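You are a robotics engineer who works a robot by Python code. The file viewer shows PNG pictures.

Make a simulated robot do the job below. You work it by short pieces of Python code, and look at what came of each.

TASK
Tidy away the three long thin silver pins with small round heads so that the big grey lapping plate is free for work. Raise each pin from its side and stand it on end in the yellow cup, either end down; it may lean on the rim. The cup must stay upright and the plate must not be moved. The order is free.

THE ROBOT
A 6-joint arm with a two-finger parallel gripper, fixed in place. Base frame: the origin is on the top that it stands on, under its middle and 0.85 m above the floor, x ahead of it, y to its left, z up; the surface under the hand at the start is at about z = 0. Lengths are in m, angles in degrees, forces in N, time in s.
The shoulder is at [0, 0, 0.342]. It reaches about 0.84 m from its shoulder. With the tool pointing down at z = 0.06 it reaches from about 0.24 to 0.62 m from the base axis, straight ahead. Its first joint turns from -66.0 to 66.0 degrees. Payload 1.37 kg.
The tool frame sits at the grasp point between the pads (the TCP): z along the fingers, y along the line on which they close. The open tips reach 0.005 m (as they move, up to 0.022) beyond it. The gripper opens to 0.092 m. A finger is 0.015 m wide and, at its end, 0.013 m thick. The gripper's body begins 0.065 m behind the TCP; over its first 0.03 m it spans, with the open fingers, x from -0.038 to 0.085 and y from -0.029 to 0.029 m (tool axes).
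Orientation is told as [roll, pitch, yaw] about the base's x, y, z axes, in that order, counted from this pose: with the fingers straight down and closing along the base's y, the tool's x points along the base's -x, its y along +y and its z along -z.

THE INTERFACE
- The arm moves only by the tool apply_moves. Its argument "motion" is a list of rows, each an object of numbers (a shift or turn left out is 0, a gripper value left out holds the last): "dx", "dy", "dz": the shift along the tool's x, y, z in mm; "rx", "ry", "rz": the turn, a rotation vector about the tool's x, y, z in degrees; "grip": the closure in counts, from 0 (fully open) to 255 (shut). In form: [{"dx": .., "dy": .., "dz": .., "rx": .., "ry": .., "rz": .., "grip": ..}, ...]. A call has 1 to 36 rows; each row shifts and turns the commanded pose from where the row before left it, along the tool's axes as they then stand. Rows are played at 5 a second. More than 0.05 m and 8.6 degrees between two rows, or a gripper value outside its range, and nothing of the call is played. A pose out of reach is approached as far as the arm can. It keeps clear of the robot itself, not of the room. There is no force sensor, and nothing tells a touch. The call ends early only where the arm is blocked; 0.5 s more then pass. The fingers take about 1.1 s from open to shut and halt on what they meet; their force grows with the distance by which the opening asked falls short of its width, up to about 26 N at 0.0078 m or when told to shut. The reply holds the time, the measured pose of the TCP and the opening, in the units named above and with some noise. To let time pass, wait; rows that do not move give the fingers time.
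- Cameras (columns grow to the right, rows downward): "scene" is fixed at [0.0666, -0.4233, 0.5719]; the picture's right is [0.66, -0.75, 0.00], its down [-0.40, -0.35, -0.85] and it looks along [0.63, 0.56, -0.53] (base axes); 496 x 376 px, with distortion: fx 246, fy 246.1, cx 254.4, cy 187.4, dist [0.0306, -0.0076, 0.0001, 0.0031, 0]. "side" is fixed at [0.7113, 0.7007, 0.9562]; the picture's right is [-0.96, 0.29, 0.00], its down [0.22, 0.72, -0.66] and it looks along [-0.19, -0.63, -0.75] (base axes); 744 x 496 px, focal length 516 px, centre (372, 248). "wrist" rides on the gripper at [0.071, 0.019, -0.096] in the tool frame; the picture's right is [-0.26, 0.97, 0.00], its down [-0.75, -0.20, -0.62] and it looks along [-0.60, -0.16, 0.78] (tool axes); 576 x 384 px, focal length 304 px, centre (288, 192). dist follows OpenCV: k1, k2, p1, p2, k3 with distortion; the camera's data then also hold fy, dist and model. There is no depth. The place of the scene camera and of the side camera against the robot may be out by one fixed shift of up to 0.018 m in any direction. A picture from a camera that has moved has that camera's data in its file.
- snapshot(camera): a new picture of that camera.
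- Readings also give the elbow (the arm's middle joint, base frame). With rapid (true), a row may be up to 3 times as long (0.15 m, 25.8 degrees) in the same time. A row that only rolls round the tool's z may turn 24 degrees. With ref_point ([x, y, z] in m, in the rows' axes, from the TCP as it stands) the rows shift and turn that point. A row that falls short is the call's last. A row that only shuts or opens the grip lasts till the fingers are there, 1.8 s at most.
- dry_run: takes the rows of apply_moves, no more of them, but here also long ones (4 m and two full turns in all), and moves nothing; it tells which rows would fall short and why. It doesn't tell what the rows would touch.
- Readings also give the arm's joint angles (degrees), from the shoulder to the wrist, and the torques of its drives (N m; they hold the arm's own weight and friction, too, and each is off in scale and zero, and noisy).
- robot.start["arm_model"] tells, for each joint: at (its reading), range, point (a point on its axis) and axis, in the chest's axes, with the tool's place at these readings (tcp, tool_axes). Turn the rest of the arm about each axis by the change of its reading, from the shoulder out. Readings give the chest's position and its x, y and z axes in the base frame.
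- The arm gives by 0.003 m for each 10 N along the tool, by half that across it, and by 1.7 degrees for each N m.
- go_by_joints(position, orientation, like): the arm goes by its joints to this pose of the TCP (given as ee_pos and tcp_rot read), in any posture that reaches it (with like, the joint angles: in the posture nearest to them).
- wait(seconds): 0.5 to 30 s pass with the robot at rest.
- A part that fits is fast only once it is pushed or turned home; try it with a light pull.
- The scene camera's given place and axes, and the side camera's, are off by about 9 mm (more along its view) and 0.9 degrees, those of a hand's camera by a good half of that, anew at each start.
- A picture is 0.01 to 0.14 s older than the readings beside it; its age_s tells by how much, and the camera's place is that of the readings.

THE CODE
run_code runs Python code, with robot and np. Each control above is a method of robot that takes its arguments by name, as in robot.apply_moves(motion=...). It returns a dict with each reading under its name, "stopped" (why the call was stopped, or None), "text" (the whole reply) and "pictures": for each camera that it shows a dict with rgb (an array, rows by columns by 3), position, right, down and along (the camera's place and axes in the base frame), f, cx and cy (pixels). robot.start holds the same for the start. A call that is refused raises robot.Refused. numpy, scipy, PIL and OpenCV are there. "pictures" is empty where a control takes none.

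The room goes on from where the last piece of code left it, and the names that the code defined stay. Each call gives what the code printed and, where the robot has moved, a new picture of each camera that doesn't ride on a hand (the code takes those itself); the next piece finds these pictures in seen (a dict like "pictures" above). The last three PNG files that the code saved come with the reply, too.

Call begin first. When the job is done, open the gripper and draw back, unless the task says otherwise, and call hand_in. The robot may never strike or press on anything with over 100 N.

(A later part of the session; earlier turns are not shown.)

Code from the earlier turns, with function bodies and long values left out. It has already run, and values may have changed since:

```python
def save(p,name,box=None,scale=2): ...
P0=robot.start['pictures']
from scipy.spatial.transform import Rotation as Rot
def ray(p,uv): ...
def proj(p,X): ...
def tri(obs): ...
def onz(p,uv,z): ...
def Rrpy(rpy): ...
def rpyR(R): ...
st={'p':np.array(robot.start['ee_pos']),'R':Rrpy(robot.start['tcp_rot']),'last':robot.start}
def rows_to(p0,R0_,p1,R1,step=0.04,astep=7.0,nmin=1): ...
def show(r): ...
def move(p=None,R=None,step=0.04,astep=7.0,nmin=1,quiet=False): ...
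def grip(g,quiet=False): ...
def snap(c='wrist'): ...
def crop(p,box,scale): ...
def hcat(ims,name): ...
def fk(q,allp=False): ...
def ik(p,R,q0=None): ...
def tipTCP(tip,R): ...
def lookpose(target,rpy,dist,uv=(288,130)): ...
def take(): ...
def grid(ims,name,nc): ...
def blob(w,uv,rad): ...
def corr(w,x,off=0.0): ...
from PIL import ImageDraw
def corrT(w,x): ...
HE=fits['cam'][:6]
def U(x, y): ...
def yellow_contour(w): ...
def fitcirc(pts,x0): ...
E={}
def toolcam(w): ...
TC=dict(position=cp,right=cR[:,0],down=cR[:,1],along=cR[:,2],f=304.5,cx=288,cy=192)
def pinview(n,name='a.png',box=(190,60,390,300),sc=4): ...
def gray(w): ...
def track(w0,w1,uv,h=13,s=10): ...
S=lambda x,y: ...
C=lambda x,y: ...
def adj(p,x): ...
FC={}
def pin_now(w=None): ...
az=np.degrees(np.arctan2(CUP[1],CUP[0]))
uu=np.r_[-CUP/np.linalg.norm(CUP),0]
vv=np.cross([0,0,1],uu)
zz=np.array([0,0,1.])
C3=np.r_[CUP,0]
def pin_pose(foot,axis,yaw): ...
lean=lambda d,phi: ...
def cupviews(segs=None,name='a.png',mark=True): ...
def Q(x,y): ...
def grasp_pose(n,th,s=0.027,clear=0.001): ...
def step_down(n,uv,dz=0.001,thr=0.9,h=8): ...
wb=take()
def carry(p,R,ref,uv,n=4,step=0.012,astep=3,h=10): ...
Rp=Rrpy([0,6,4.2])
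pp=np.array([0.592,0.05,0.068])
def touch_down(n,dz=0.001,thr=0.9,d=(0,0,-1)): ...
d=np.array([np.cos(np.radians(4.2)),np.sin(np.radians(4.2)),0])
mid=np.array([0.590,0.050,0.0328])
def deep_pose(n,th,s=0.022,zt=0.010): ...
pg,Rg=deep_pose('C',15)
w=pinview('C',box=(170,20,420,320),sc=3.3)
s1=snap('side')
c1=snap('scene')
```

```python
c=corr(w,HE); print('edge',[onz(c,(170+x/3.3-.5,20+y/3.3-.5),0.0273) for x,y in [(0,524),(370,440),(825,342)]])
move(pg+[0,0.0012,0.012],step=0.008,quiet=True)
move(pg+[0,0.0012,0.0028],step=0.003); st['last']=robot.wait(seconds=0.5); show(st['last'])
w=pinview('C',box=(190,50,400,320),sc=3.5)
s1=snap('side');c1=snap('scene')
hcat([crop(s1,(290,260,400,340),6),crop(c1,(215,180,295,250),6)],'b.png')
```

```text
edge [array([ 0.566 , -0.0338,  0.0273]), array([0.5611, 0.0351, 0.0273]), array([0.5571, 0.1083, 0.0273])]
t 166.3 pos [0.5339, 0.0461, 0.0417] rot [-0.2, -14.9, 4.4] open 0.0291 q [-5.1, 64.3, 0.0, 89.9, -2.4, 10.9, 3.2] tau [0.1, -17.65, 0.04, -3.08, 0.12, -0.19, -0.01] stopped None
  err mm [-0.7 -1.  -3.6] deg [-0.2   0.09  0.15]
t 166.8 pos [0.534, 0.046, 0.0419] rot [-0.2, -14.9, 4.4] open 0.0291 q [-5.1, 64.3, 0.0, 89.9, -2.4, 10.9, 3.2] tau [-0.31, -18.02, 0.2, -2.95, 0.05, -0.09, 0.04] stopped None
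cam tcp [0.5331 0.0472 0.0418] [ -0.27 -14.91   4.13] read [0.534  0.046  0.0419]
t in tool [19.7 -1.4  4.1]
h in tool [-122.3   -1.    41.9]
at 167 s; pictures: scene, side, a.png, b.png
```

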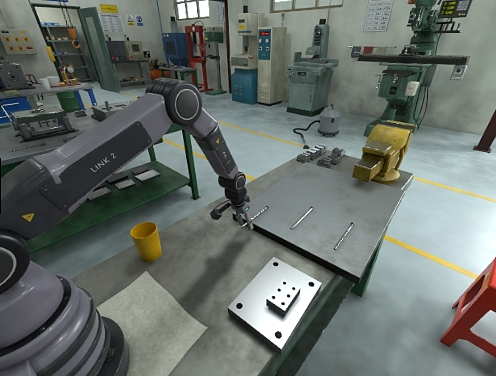

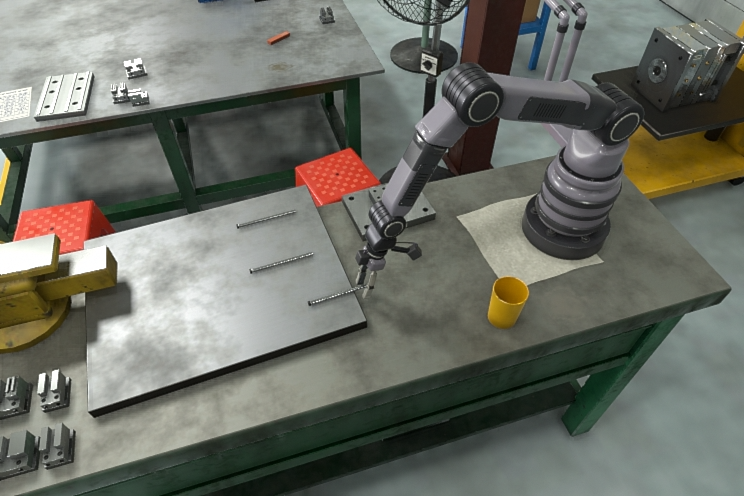

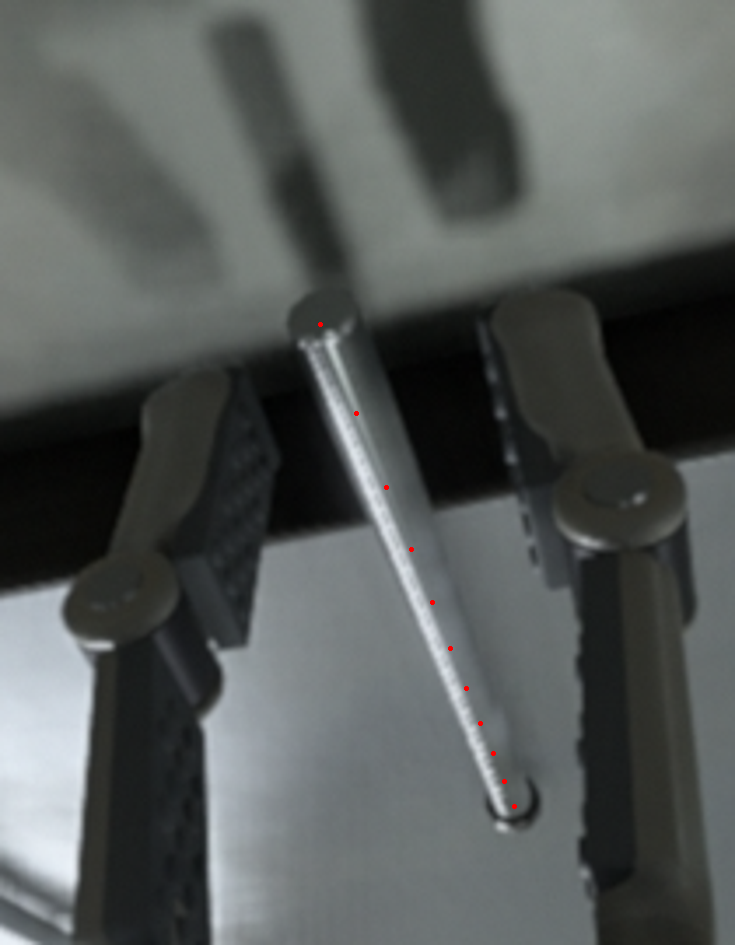

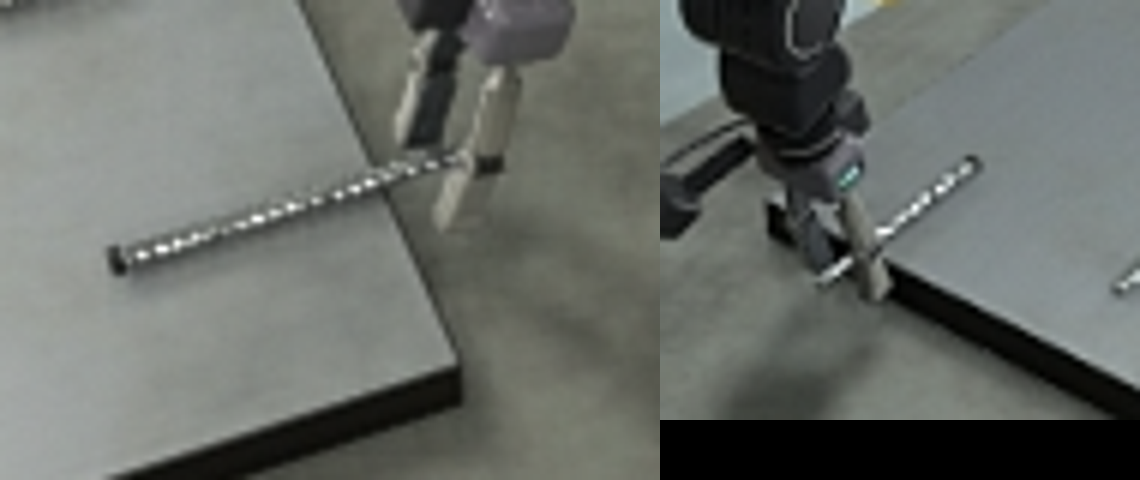

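```python
move(st['p']+[0.002,-0.0006,0.0005],quiet=True)
grip(205,quiet=True); grip(222); r=grip(255); st['last']=robot.wait(seconds=0.5); show(st['last'])
wa=take(); pa,Ra=toolcam(wa); pa=(pa+wa['tp'])/2
PIN={k:Ra.T@(E['C'+k]-pa) for k in 'th'}; print(PIN,[proj(TC,PIN[k]) for k in 'th'])
UV=[proj(TC,PIN[k]).round() for k in 'th']
move(st['p']+[0,0,0.015],step=0.004); st['last']=robot.wait(seconds=0.5)
wb=take()
for i in range(4):
    r=robot.wait(seconds=3); st['last']=r; w=snap(); print(r['opening'],[track(wb,w,u,h=9,s=8) for u in UV],r['joint torques'])
hcat([crop(x,(220,90,380,310),4) for x in (wa,wb,w)],'a.png')
```

```text
t 169.0 pos [0.5349, 0.0451, 0.044] rot [-0.2, -14.9, 4.4] open 0.0122 q [-5.0, 64.3, 0.0, 89.5, -2.2, 11.4, 2.9] tau [-0.29, -17.65, 0.2, -2.99, 0.06, -0.13, 0.09] stopped None
t 170.0 pos [0.5349, 0.045, 0.044] rot [-0.2, -14.9, 4.4] open 0.0108 q [-5.0, 64.3, 0.0, 89.5, -2.2, 11.4, 2.9] tau [-0.38, -17.91, 0.14, -3.14, 0.1, -0.22, 0.02] stopped None
t 170.5 pos [0.5349, 0.0451, 0.044] rot [-0.2, -14.9, 4.4] open 0.0108 q [-5.0, 64.3, 0.0, 89.5, -2.2, 11.4, 2.9] tau [-0.19, -17.63, 0.13, -2.91, 0.11, -0.12, 0.0] stopped None
{'t': array([2.17446553e-02, 7.61007309e-05, 4.24231509e-03]), 'h': array([-0.12030763,  0.00035944,  0.04205492])} [array([283.38348734, 136.1341289 ]), array([337.71822194, 277.861796  ])]
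t 171.6 pos [0.5371, 0.0451, 0.0574] rot [-0.2, -14.8, 4.4] open 0.0108 q [-5.1, 62.4, 0.0, 90.0, -2.0, 12.8, 2.8] tau [-0.24, -18.13, 0.15, -2.99, 0.12, -0.1, 0.04] stopped None
  err mm [ 0.5 -1.4 -3.4] deg [-0.21  0.18  0.15]
0.0108 [array([0., 0.]), array([-0.125,  0.   ])] [-0.32, -18.25, 0.16, -3.37, 0.07, -0.16, 0.07]
0.0108 [array([0.125, 0.   ]), array([-0.125,  0.   ])] [-0.32, -18.05, 0.1, -3.31, 0.05, -0.19, 0.04]
0.0108 [array([ 0.   , -0.125]), array([-0.125,  0.125])] [-0.1, -18.09, 0.16, -3.4, 0.04, -0.19, 0.04]
0.0108 [array([0.125, 0.   ]), array([-0.125,  0.125])] [-0.03, -17.93, -0.07, -3.49, 0.1, -0.21, 0.03]
at 184 s; pictures: scene, side, a.png
```

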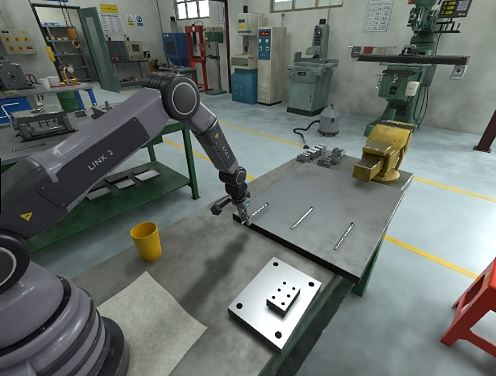

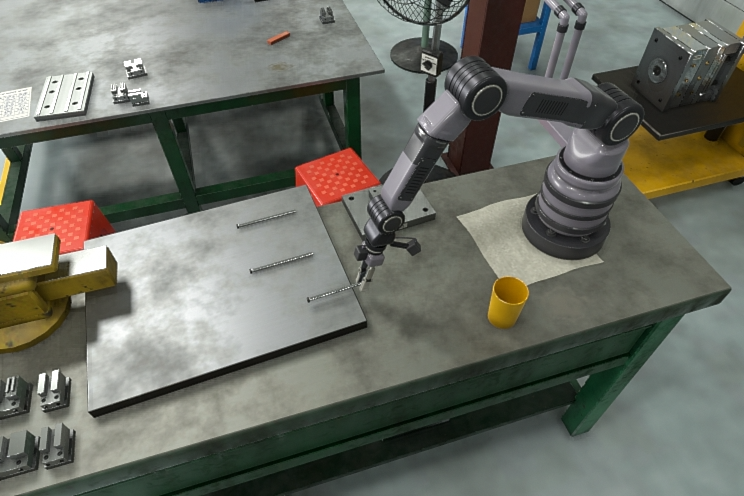

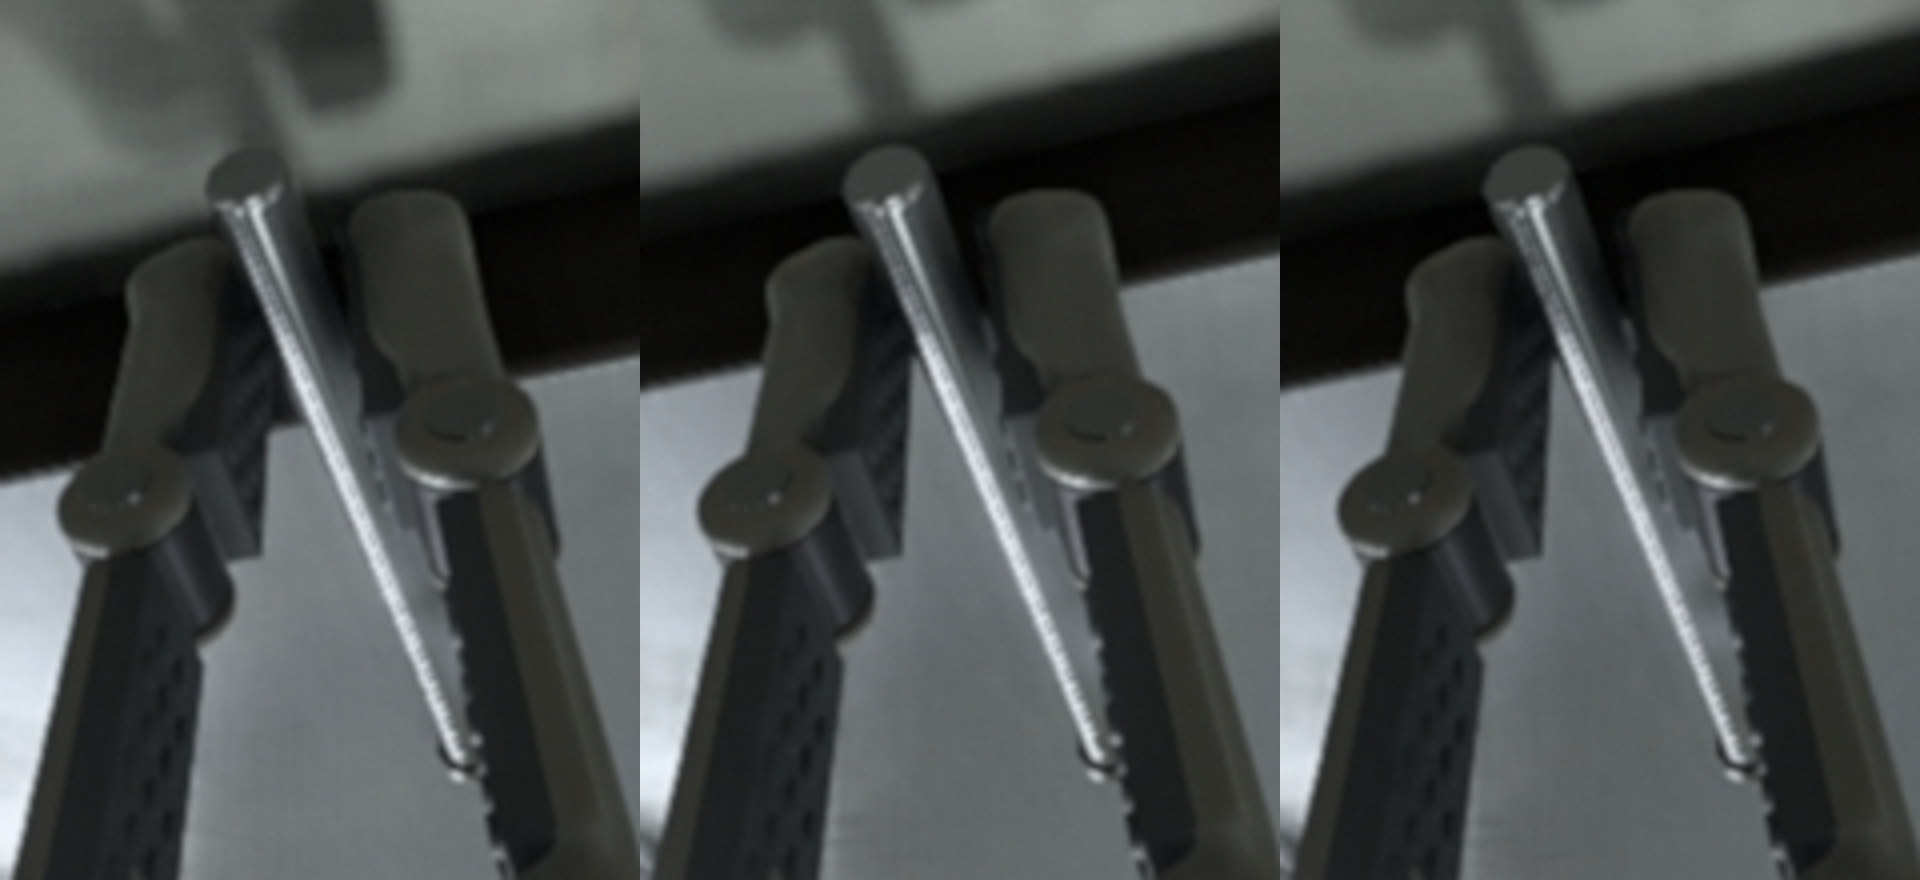

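```python
def head_pose(h,rpy):
    R=Rrpy(rpy); return np.array(h)-R@PIN['h'],R
UVt=[(335,280),(281,134)]
def carry(p,R,ref=None,uv=None,n=4,step=0.010,astep=2.5,h=8):
    p0,Ra=st['p'].copy(),st['R'].copy(); rv=Rot.from_matrix(Ra.T@R).as_rotvec()
    for i in range(1,n+1):
        r=move(p0+(np.array(p)-p0)*i/n,Ra@Rot.from_rotvec(rv*i/n).as_matrix(),step=step,astep=astep,quiet=True)
        w=snap(); ds=[track(st.get('ref',w),w,u,h=h,s=6) for u in UVt]; st['ref']=w
        print(r['ee_pos'],r['tcp_rot'],r['opening'],*ds,r['joint angles'][4:])
        if r['opening']<0.009: raise RuntimeError('grip changed')
st['ref']=wb
carry(*head_pose([0.63,0.06,0.052],[0,5,6]),n=2)
carry(*head_pose([0.50,0.09,0.052],[0,20,11]),n=3)
carry(*head_pose([0.43,0.11,0.045],[0,52,17]),n=4)
w=take(); hcat([crop(x,(220,90,380,310),4) for x in (wb,w)],'a.png')
```

```text
[0.5252, 0.0472, 0.0811] [-0.3, -4.7, 5.0] 0.0108 [0.125 0.125] [0.625 0.875] [-0.6, 29.5, 0.8]
[0.5149, 0.048, 0.1023] [-0.2, 5.5, 6.1] 0.0108 [0.25 0.  ] [0.    0.125] [-0.4, 46.0, -0.5]
[0.4771, 0.0543, 0.112] [-0.4, 10.0, 7.7] 0.0108 [0. 0.] [-0.25  0.  ] [-0.8, 47.7, -0.4]
[0.4409, 0.0631, 0.122] [-0.2, 15.5, 9.5] 0.0108 [0.375 0.375] [ 0.    -0.125] [-0.7, 50.2, -0.5]
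[0.4039, 0.0698, 0.1295] [-0.2, 20.1, 11.0] 0.0108 [0.25 0.  ] [ 0.    -0.375] [-0.7, 51.6, -0.5]
[0.3997, 0.0768, 0.1386] [-0.6, 28.4, 12.3] 0.0108 [-0.125 -0.625] [ 0.125 -0.625] [-1.0, 63.8, -0.4]
[0.3977, 0.0855, 0.1471] [-0.9, 36.3, 13.8] 0.0108 [0.    0.125] [ 0.25  -0.375] [-1.6, 75.0, -0.5]
[0.3952, 0.0909, 0.1569] [-0.7, 44.6, 14.9] 0.0108 [ 0.    -0.125] [-0.375 -0.125] [-1.6, 86.3, -0.9]
[0.3902, 0.0982, 0.1635] [0.0, 52.6, 17.1] 0.0108 [-0.375  0.25 ] [-0.125  0.   ] [-1.8, 96.7, -1.5]
at 195 s; pictures: scene, side, a.png
```

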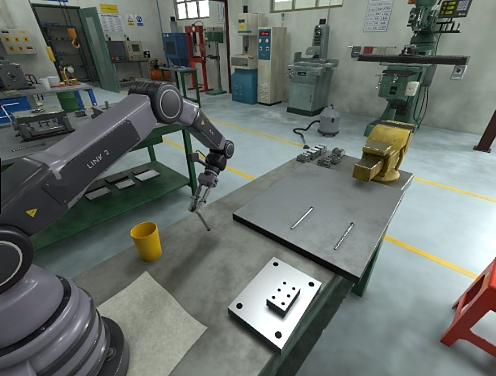

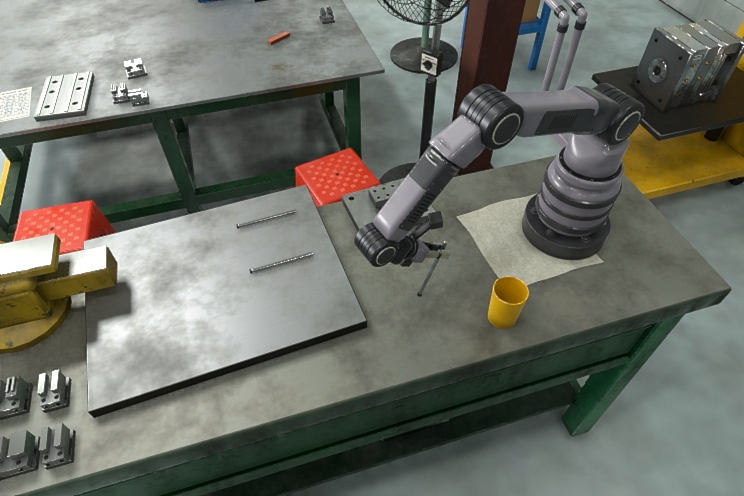

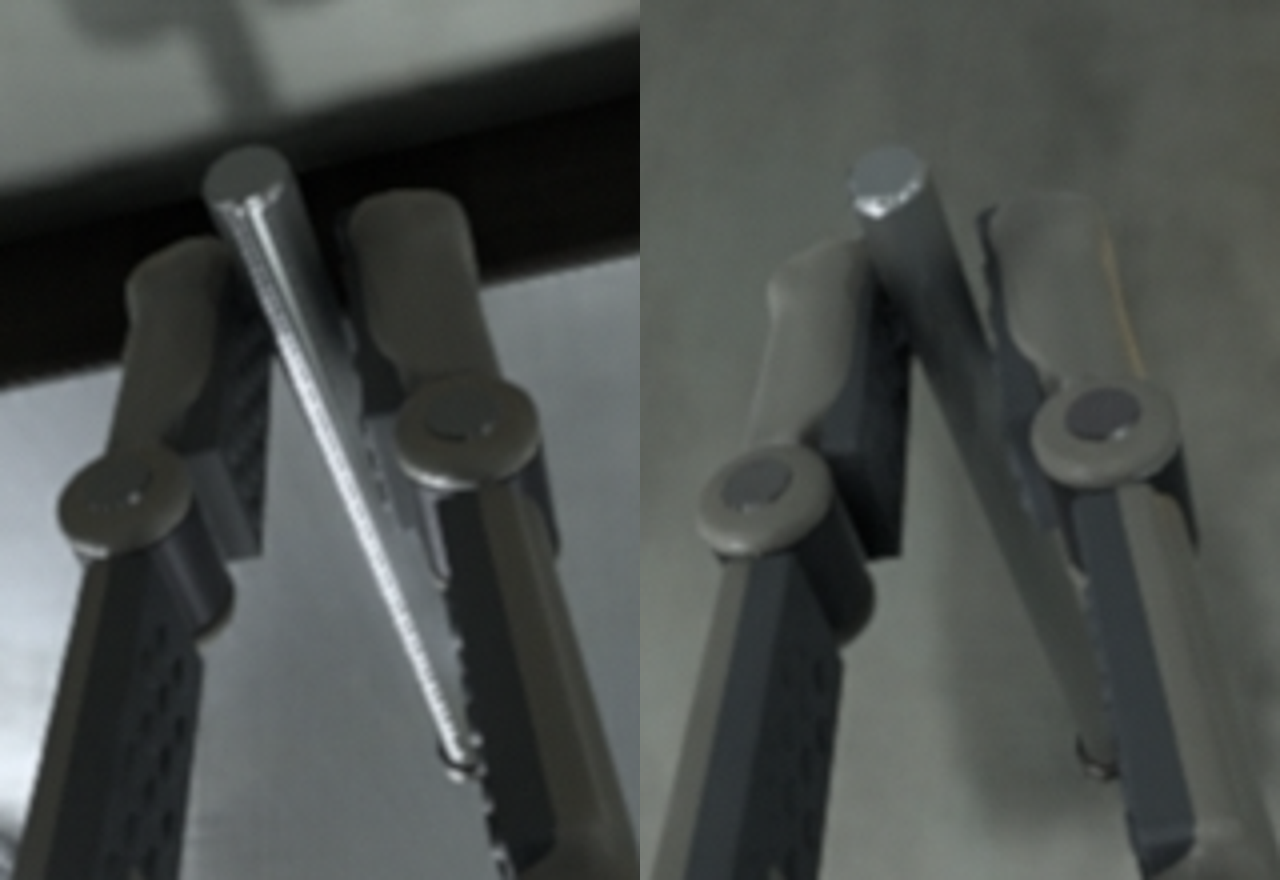

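```python
PIN['h'][1]=-0.0013; PIN['t'][1]=-0.0004
t,h=pin_now(); print(h,tri([(FC['side'],(419.5,294.5)),(FC['scene'],(208.5,229.5))]))
carry(*head_pose([0.37,0.13,0.125],[0,52,22]),n=2)
p,R=pin_pose(C3+zz*0.122,lean(uu,23),az); print(rpyR(R))
carry(p,R,n=3); st['last']=robot.wait(seconds=0.5)
w=cupviews(name='b.png'); print(pin_now(w))
```

```text
[0.42956492 0.1086366  0.04274869] (array([0.4294, 0.1098, 0.0396]), [0.0009, 0.0009])
[0.3615, 0.1062, 0.2036] [-0.2, 52.2, 19.4] 0.0108 [ 0.125 -0.25 ] [-0.125 -0.25 ] [-1.8, 94.5, -1.4]
[0.3325, 0.1175, 0.2434] [-0.3, 52.2, 22.0] 0.0108 [-0.125  0.   ] [0.375 1.125] [-1.6, 94.4, -1.2]
[ 0.52557379 52.09263877 36.51226765]
[0.2988, 0.1324, 0.243] [0.1, 52.3, 26.8] 0.0108 [ 0.    -0.125] [ 0.    -0.125] [-1.4, 90.1, -1.1]
[0.2667, 0.1519, 0.2411] [0.0, 52.2, 31.3] 0.0108 [0. 0.] [0.    0.125] [-0.9, 87.0, -0.6]
[0.2312, 0.1694, 0.2409] [0.5, 52.4, 36.5] 0.0108 [ 6. -6.] [0.    0.125] [0.1, 83.9, -0.3]
(array([0.21954058, 0.15886566, 0.25534503]), array([0.2656428 , 0.19189368, 0.11972413]))
at 202 s; pictures: scene, side
```

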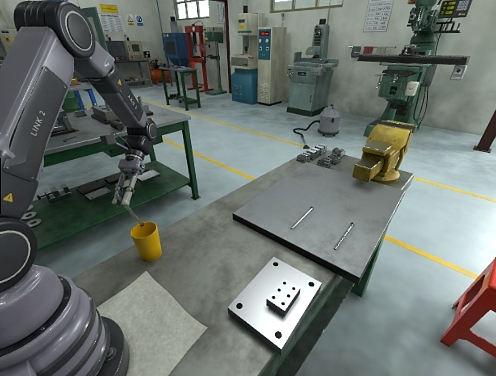

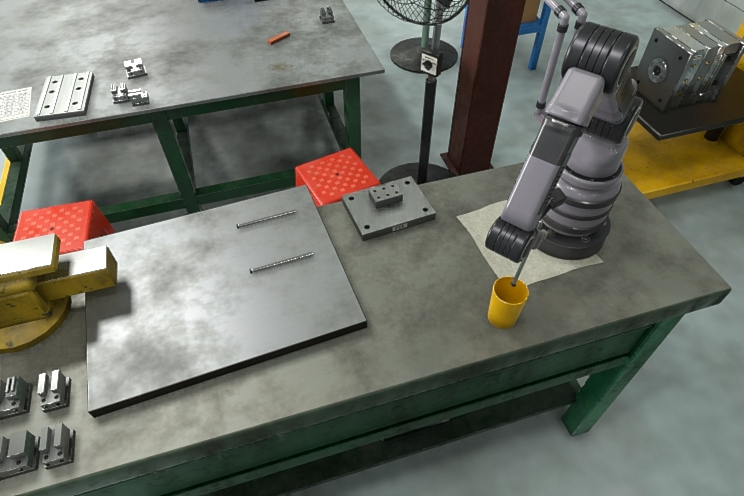

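```python
def cupviews(segs=None,name='a.png',mark=True,wbox=(200,90,420,340)):
    w=take(); ims=[]
    segs=[pin_now(w)] if segs is None else segs
    for pic,c,box,sc in [(w,corr(w,HE),wbox,720/(wbox[3]-wbox[1])),(snap('side'),FC['side'],(465,215,560,335),6),(snap('scene'),FC['scene'],(105,165,185,270),6.8)]:
        im=crop(pic,box,sc);D=ImageDraw.Draw(im)
        def dot(X,col):
            x,y=(proj(c,X)+.5-np.array(box[:2]))*sc; D.ellipse((x-1.5,y-1.5,x+1.5,y+1.5),fill=col)
        if mark:
            for t,h in segs: dot(t,'red');dot(h,'red')
            for a in np.linspace(0,2*np.pi,12,endpoint=False): dot(C3+[0.035*np.cos(a),0.035*np.sin(a),0.0967],'blue')
        ims.append(im)
    hcat(ims,name); return w
w=cupviews()
```

```text
at 202 s; pictures: a.png
```

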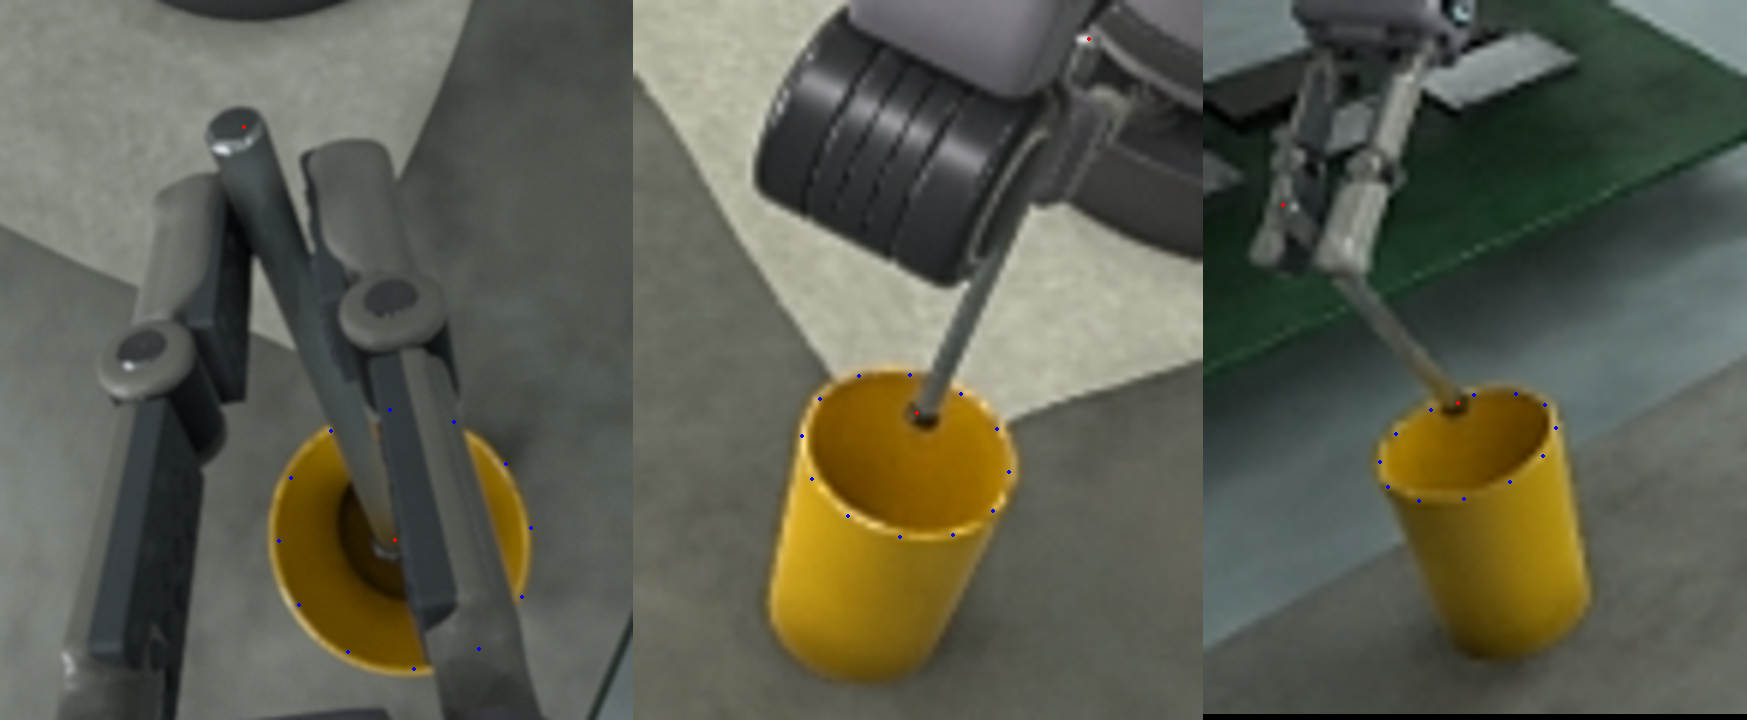

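```python
carry(*pin_pose(C3-uu*0.010+zz*0.075,lean(uu,21),az),n=1,step=0.008)
carry(*pin_pose(C3-uu*0.015+zz*0.019,lean(uu,21),az),n=2,step=0.008)
st['last']=robot.wait(seconds=0.5)
def touch_cup(n,dz=0.001):
    t0=np.mean([robot.wait(seconds=0.5)['joint torques'] for i in range(3)],0)
    for i in range(n):
        r1=move(st['p']-zz*dz,quiet=True); r=robot.wait(seconds=0.5); st['last']=r; t,h=pin_now()
        dt=(np.array(r1['joint torques'])+r['joint torques'])/2-t0
        print('cmd',st['p'].round(4),'head',((h-C3)@np.c_[uu,vv,zz]*1000).round(1),r['tcp_rot'],'dtau',dt[[0,1,3,4,5]].round(2),r['opening'])
        if dt[1]>0.7 or abs(dt[5])>0.14: print('touch'); return True
    return False
touch_cup(12)
w=cupviews()
```

```text
[0.2426, 0.1766, 0.1952] [0.2, 54.0, 36.7] 0.0108 [-0.125 -0.25 ] [ 0.    -0.125] [-0.2, 82.0, -0.3]
[0.2458, 0.1785, 0.1675] [0.2, 54.0, 36.7] 0.0108 [-0.125 -4.125] [0. 0.] [-0.1, 79.6, -0.3]
[0.2473, 0.1798, 0.1393] [0.2, 54.0, 36.7] 0.0108 [-0.125 -0.375] [0. 0.] [-0.2, 77.3, -0.3]
cmd [0.2475 0.1802 0.1401] head [-14.4   0.5  15.8] [0.2, 54.0, 36.7] dtau [-0.11  0.08 -0.05 -0.02 -0.04] 0.0108
cmd [0.2475 0.1802 0.1391] head [-14.3   0.1  14.8] [0.3, 54.5, 36.7] dtau [ 0.16 -0.01 -0.04 -0.06  0.  ] 0.0108
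cmd [0.2475 0.1802 0.1381] head [-14.    0.1  13.9] [0.4, 54.5, 36.7] dtau [-0.04  0.03 -0.08  0.03 -0.04] 0.0108
cmd [0.2475 0.1802 0.1371] head [-14.5  -0.6  12.3] [0.4, 54.5, 36.7] dtau [ 0.01  0.24  0.03 -0.01 -0.05] 0.0108
cmd [0.2475 0.1802 0.1361] head [-15.   -0.5  11.5] [0.4, 54.5, 36.7] dtau [-0.11  0.22 -0.06 -0.02 -0.04] 0.0108
cmd [0.2475 0.1802 0.1351] head [-14.4  -0.6  10.8] [0.4, 54.5, 36.7] dtau [-0.26  0.09 -0.24 -0.01 -0.04] 0.0108
cmd [0.2475 0.1802 0.1341] head [-14.5  -0.6  10.8] [0.4, 54.5, 36.7] dtau [0.05 0.02 0.11 0.02 0.  ] 0.0108
cmd [0.2475 0.1802 0.1331] head [-14.2   0.2   9.3] [0.4, 54.5, 36.7] dtau [-0.01  0.15  0.02 -0.02 -0.03] 0.0108
cmd [0.2475 0.1802 0.1321] head [-14.2   0.3   7.7] [0.4, 54.5, 36.7] dtau [-0.13 -0.11 -0.05 -0.02 -0.02] 0.0108
cmd [0.2475 0.1802 0.1311] head [-14.2   0.2   7.4] [0.4, 54.5, 36.7] dtau [-0.08  0.83  0.09 -0.02 -0.49] 0.0108
touch
at 218 s; pictures: scene, side, a.png
```

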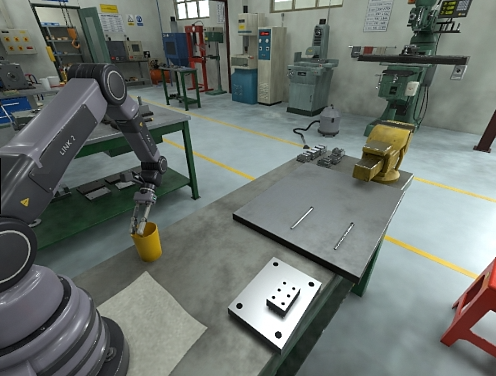

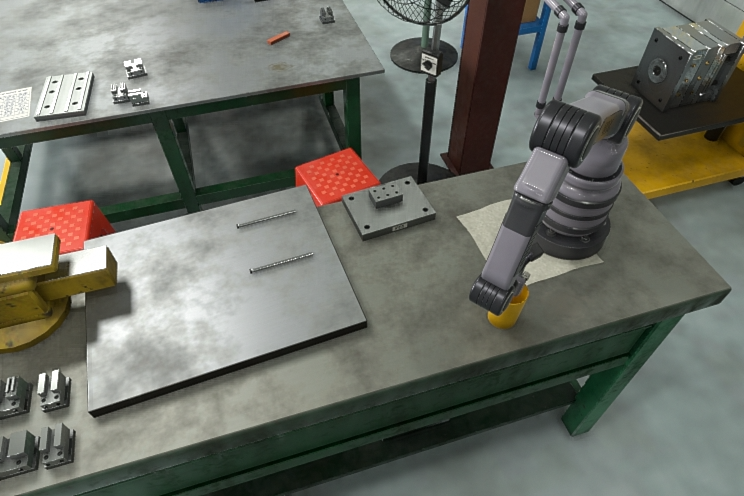

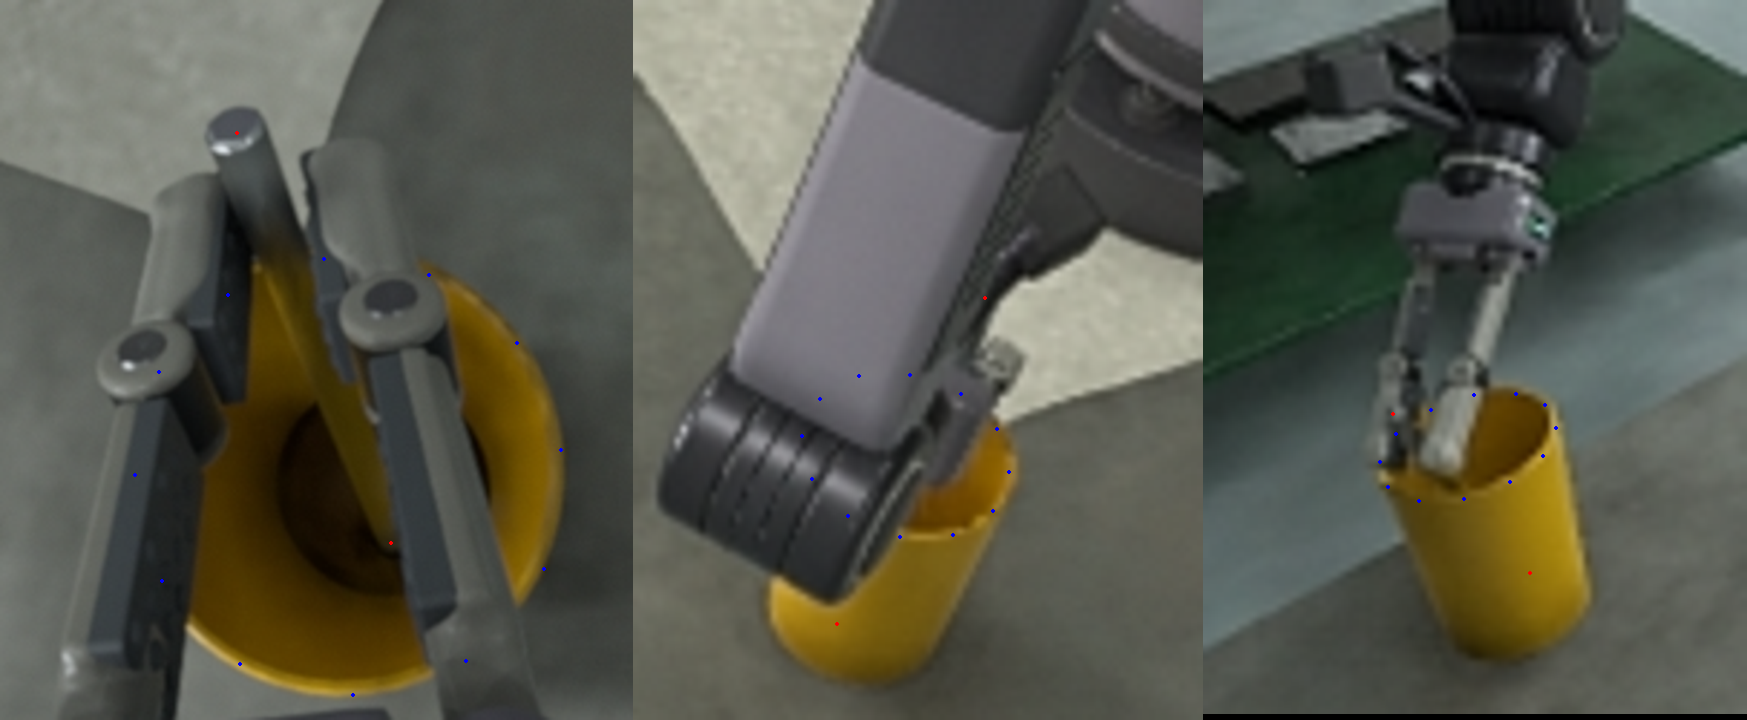

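```python
def rimstate():
    t,h=pin_now(); a=(0.0967-h[2])/(t[2]-h[2]); q=h+a*(t-h); B=np.c_[uu,vv,zz]
    c=snap('scene')
    print('head',((h-C3)@B*1000).round(1),'at rim',((q-C3)@B*1000).round(1),'r',round(np.linalg.norm((q-C3)[:2])*1000,1),'cup px',track(P0['scene'],c,(152,252),h=11,s=4),st['last']['joint torques'][5])
move(st['p']+zz*0.0012,quiet=True); rimstate()
for phi in (23,24.3,25.3):
    move(*pin_pose(C3-uu*0.0165+zz*0.0115,lean(uu,phi),az),step=0.002,astep=0.7,quiet=True); st['last']=robot.wait(seconds=0.5); rimstate()
w=cupviews()
```

```text
head [-14.3   0.2   8.2] at rim [18.9  0.1 96.7] r 18.9 cup px [ 0.    -0.125] 0.59
head [-15.4  -0.2   9.8] at rim [20.5  0.  96.7] r 20.5 cup px [0. 0.] 0.53
head [-15.2  -0.3   9.6] at rim [23.3 -0.  96.7] r 23.3 cup px [ 0.    -0.125] 0.53
head [-15.2  -0.5   9.1] at rim [25.3 -0.2 96.7] r 25.3 cup px [0. 0.] 0.53
at 222 s; pictures: scene, side, a.png
```

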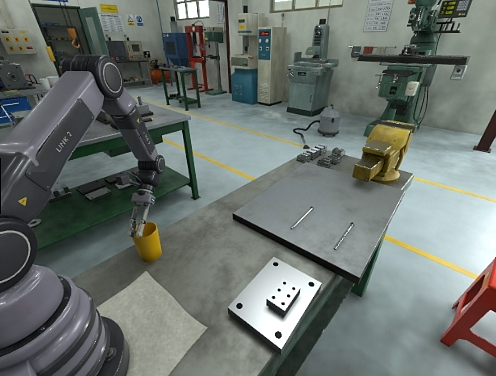

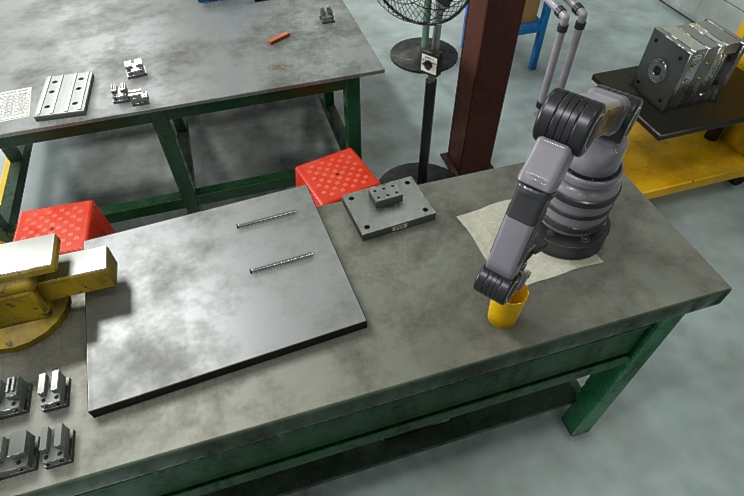

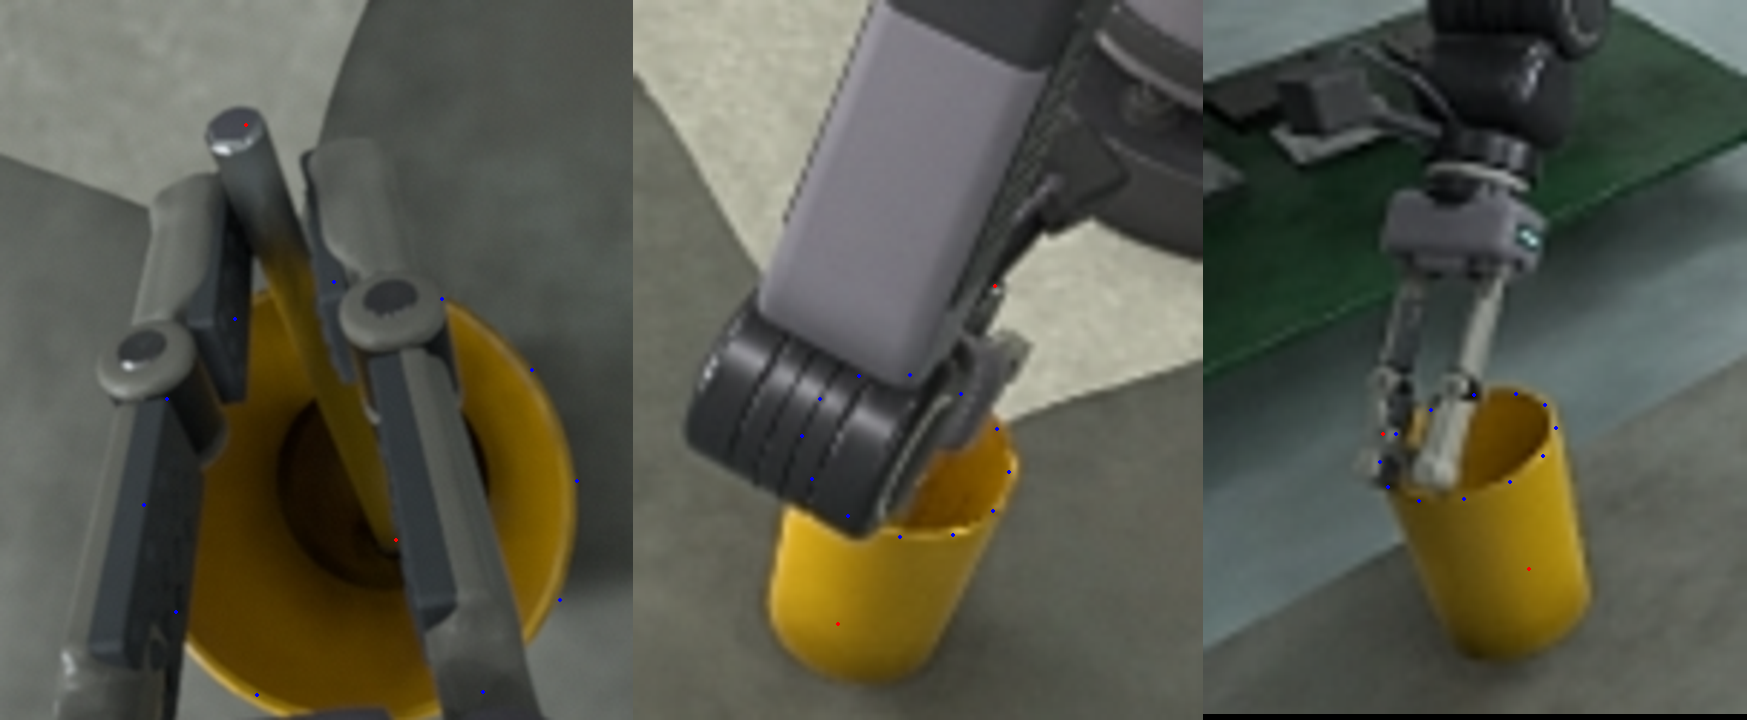

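```python
move(st['p']-zz*0.0008,quiet=True); rimstate()
grip(226,quiet=True); grip(214); st['last']=robot.wait(seconds=1.0); grip(190); st['last']=robot.wait(seconds=1.0); rimstate()
w=cupviews()
```

```text
head [-15.7  -0.3   8.7] at rim [24.8  0.3 96.7] r 24.8 cup px [0. 0.] 0.45
t 224.4 pos [0.2414, 0.1758, 0.128] rot [0.8, 50.4, 36.9] open 0.0147 q [-35.9, 58.1, 0.0, 101.6, 0.1, 70.6, -0.6] tau [-0.12, -15.41, 0.04, -1.58, 0.07, 0.44, 0.04] stopped None
t 226.2 pos [0.2414, 0.1758, 0.128] rot [0.8, 50.4, 36.9] open 0.0242 q [-35.9, 58.1, 0.0, 101.6, 0.1, 70.6, -0.6] tau [-0.11, -15.34, 0.14, -1.69, 0.08, 0.42, 0.05] stopped None
head [-15.8  -0.3   8.7] at rim [24.9  0.3 96.7] r 24.9 cup px [ 0.    -0.125] 0.45
at 227 s; pictures: scene, side, a.png
```

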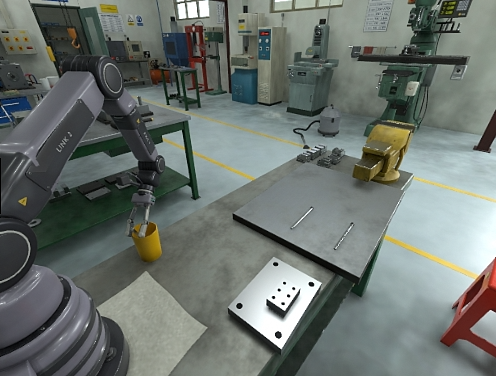

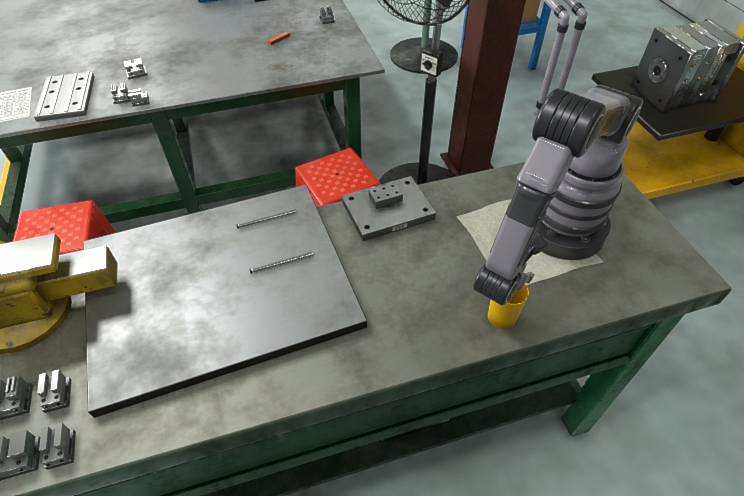

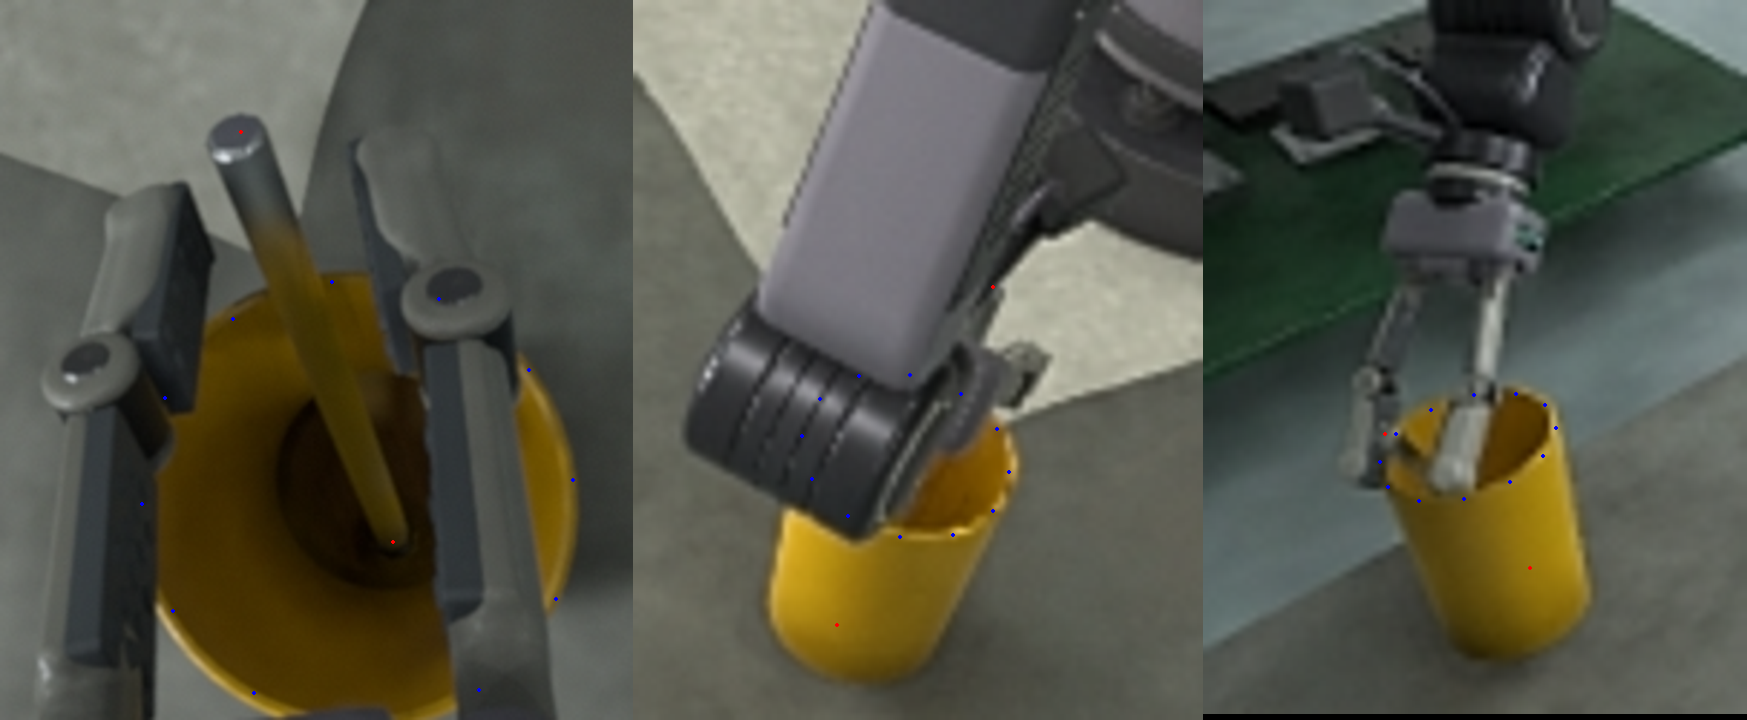

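```python
SEG=[pin_now()]
move(st['p']-st['R'][:,2]*0.05+zz*0.01,step=0.008,quiet=True)
move(st['p']+zz*0.05-uu*0.03,step=0.02,quiet=True); st['last']=robot.wait(seconds=0.5)
w=cupviews(SEG,name='b.png',wbox=(170,40,420,320))
ZP=0.0273
pg,Rg=grasp_pose('B',12,s=0.035); print(pg,ik(pg,Rg,[0,80,0,40,0,50,0]))
move([0.50,0.03,0.18],Rrpy([0,10,8]),quiet=True)
grip(175,quiet=True)
move(pg+[-0.01,0,0.07],Rg,quiet=True)
move(pg+[0,0,0.022],Rg,step=0.015); st['last']=robot.wait(seconds=0.5)
w=pinview('B',box=(190,20,400,300),sc=3.3)
```

```text
[ 0.65547436 -0.07922049  0.05137858] (array([  7.6,  83.7,   0. ,  35.3,   3.2,  49.3, -13.6]), 0.0)
t 235.9 pos [0.655, -0.0777, 0.0691] rot [-0.2, -11.7, 4.1] open 0.029 q [7.5, 81.1, 0.0, 37.5, 2.8, 50.0, -13.2] tau [-0.2, -21.74, 0.26, -4.75, 0.19, -0.16, 0.01] stopped None
  err mm [-0.5  1.5 -4.3] deg [-0.22  0.29 -0.12]
cam tcp [ 0.6563 -0.077   0.0697] [ -0.13 -11.71   4.17] read [ 0.6551 -0.0777  0.0696]
t in tool [39.5 -2.1 31.9]
h in tool [-106.    -2.    59.3]
at 236 s; pictures: scene, side, b.png, a.png
```

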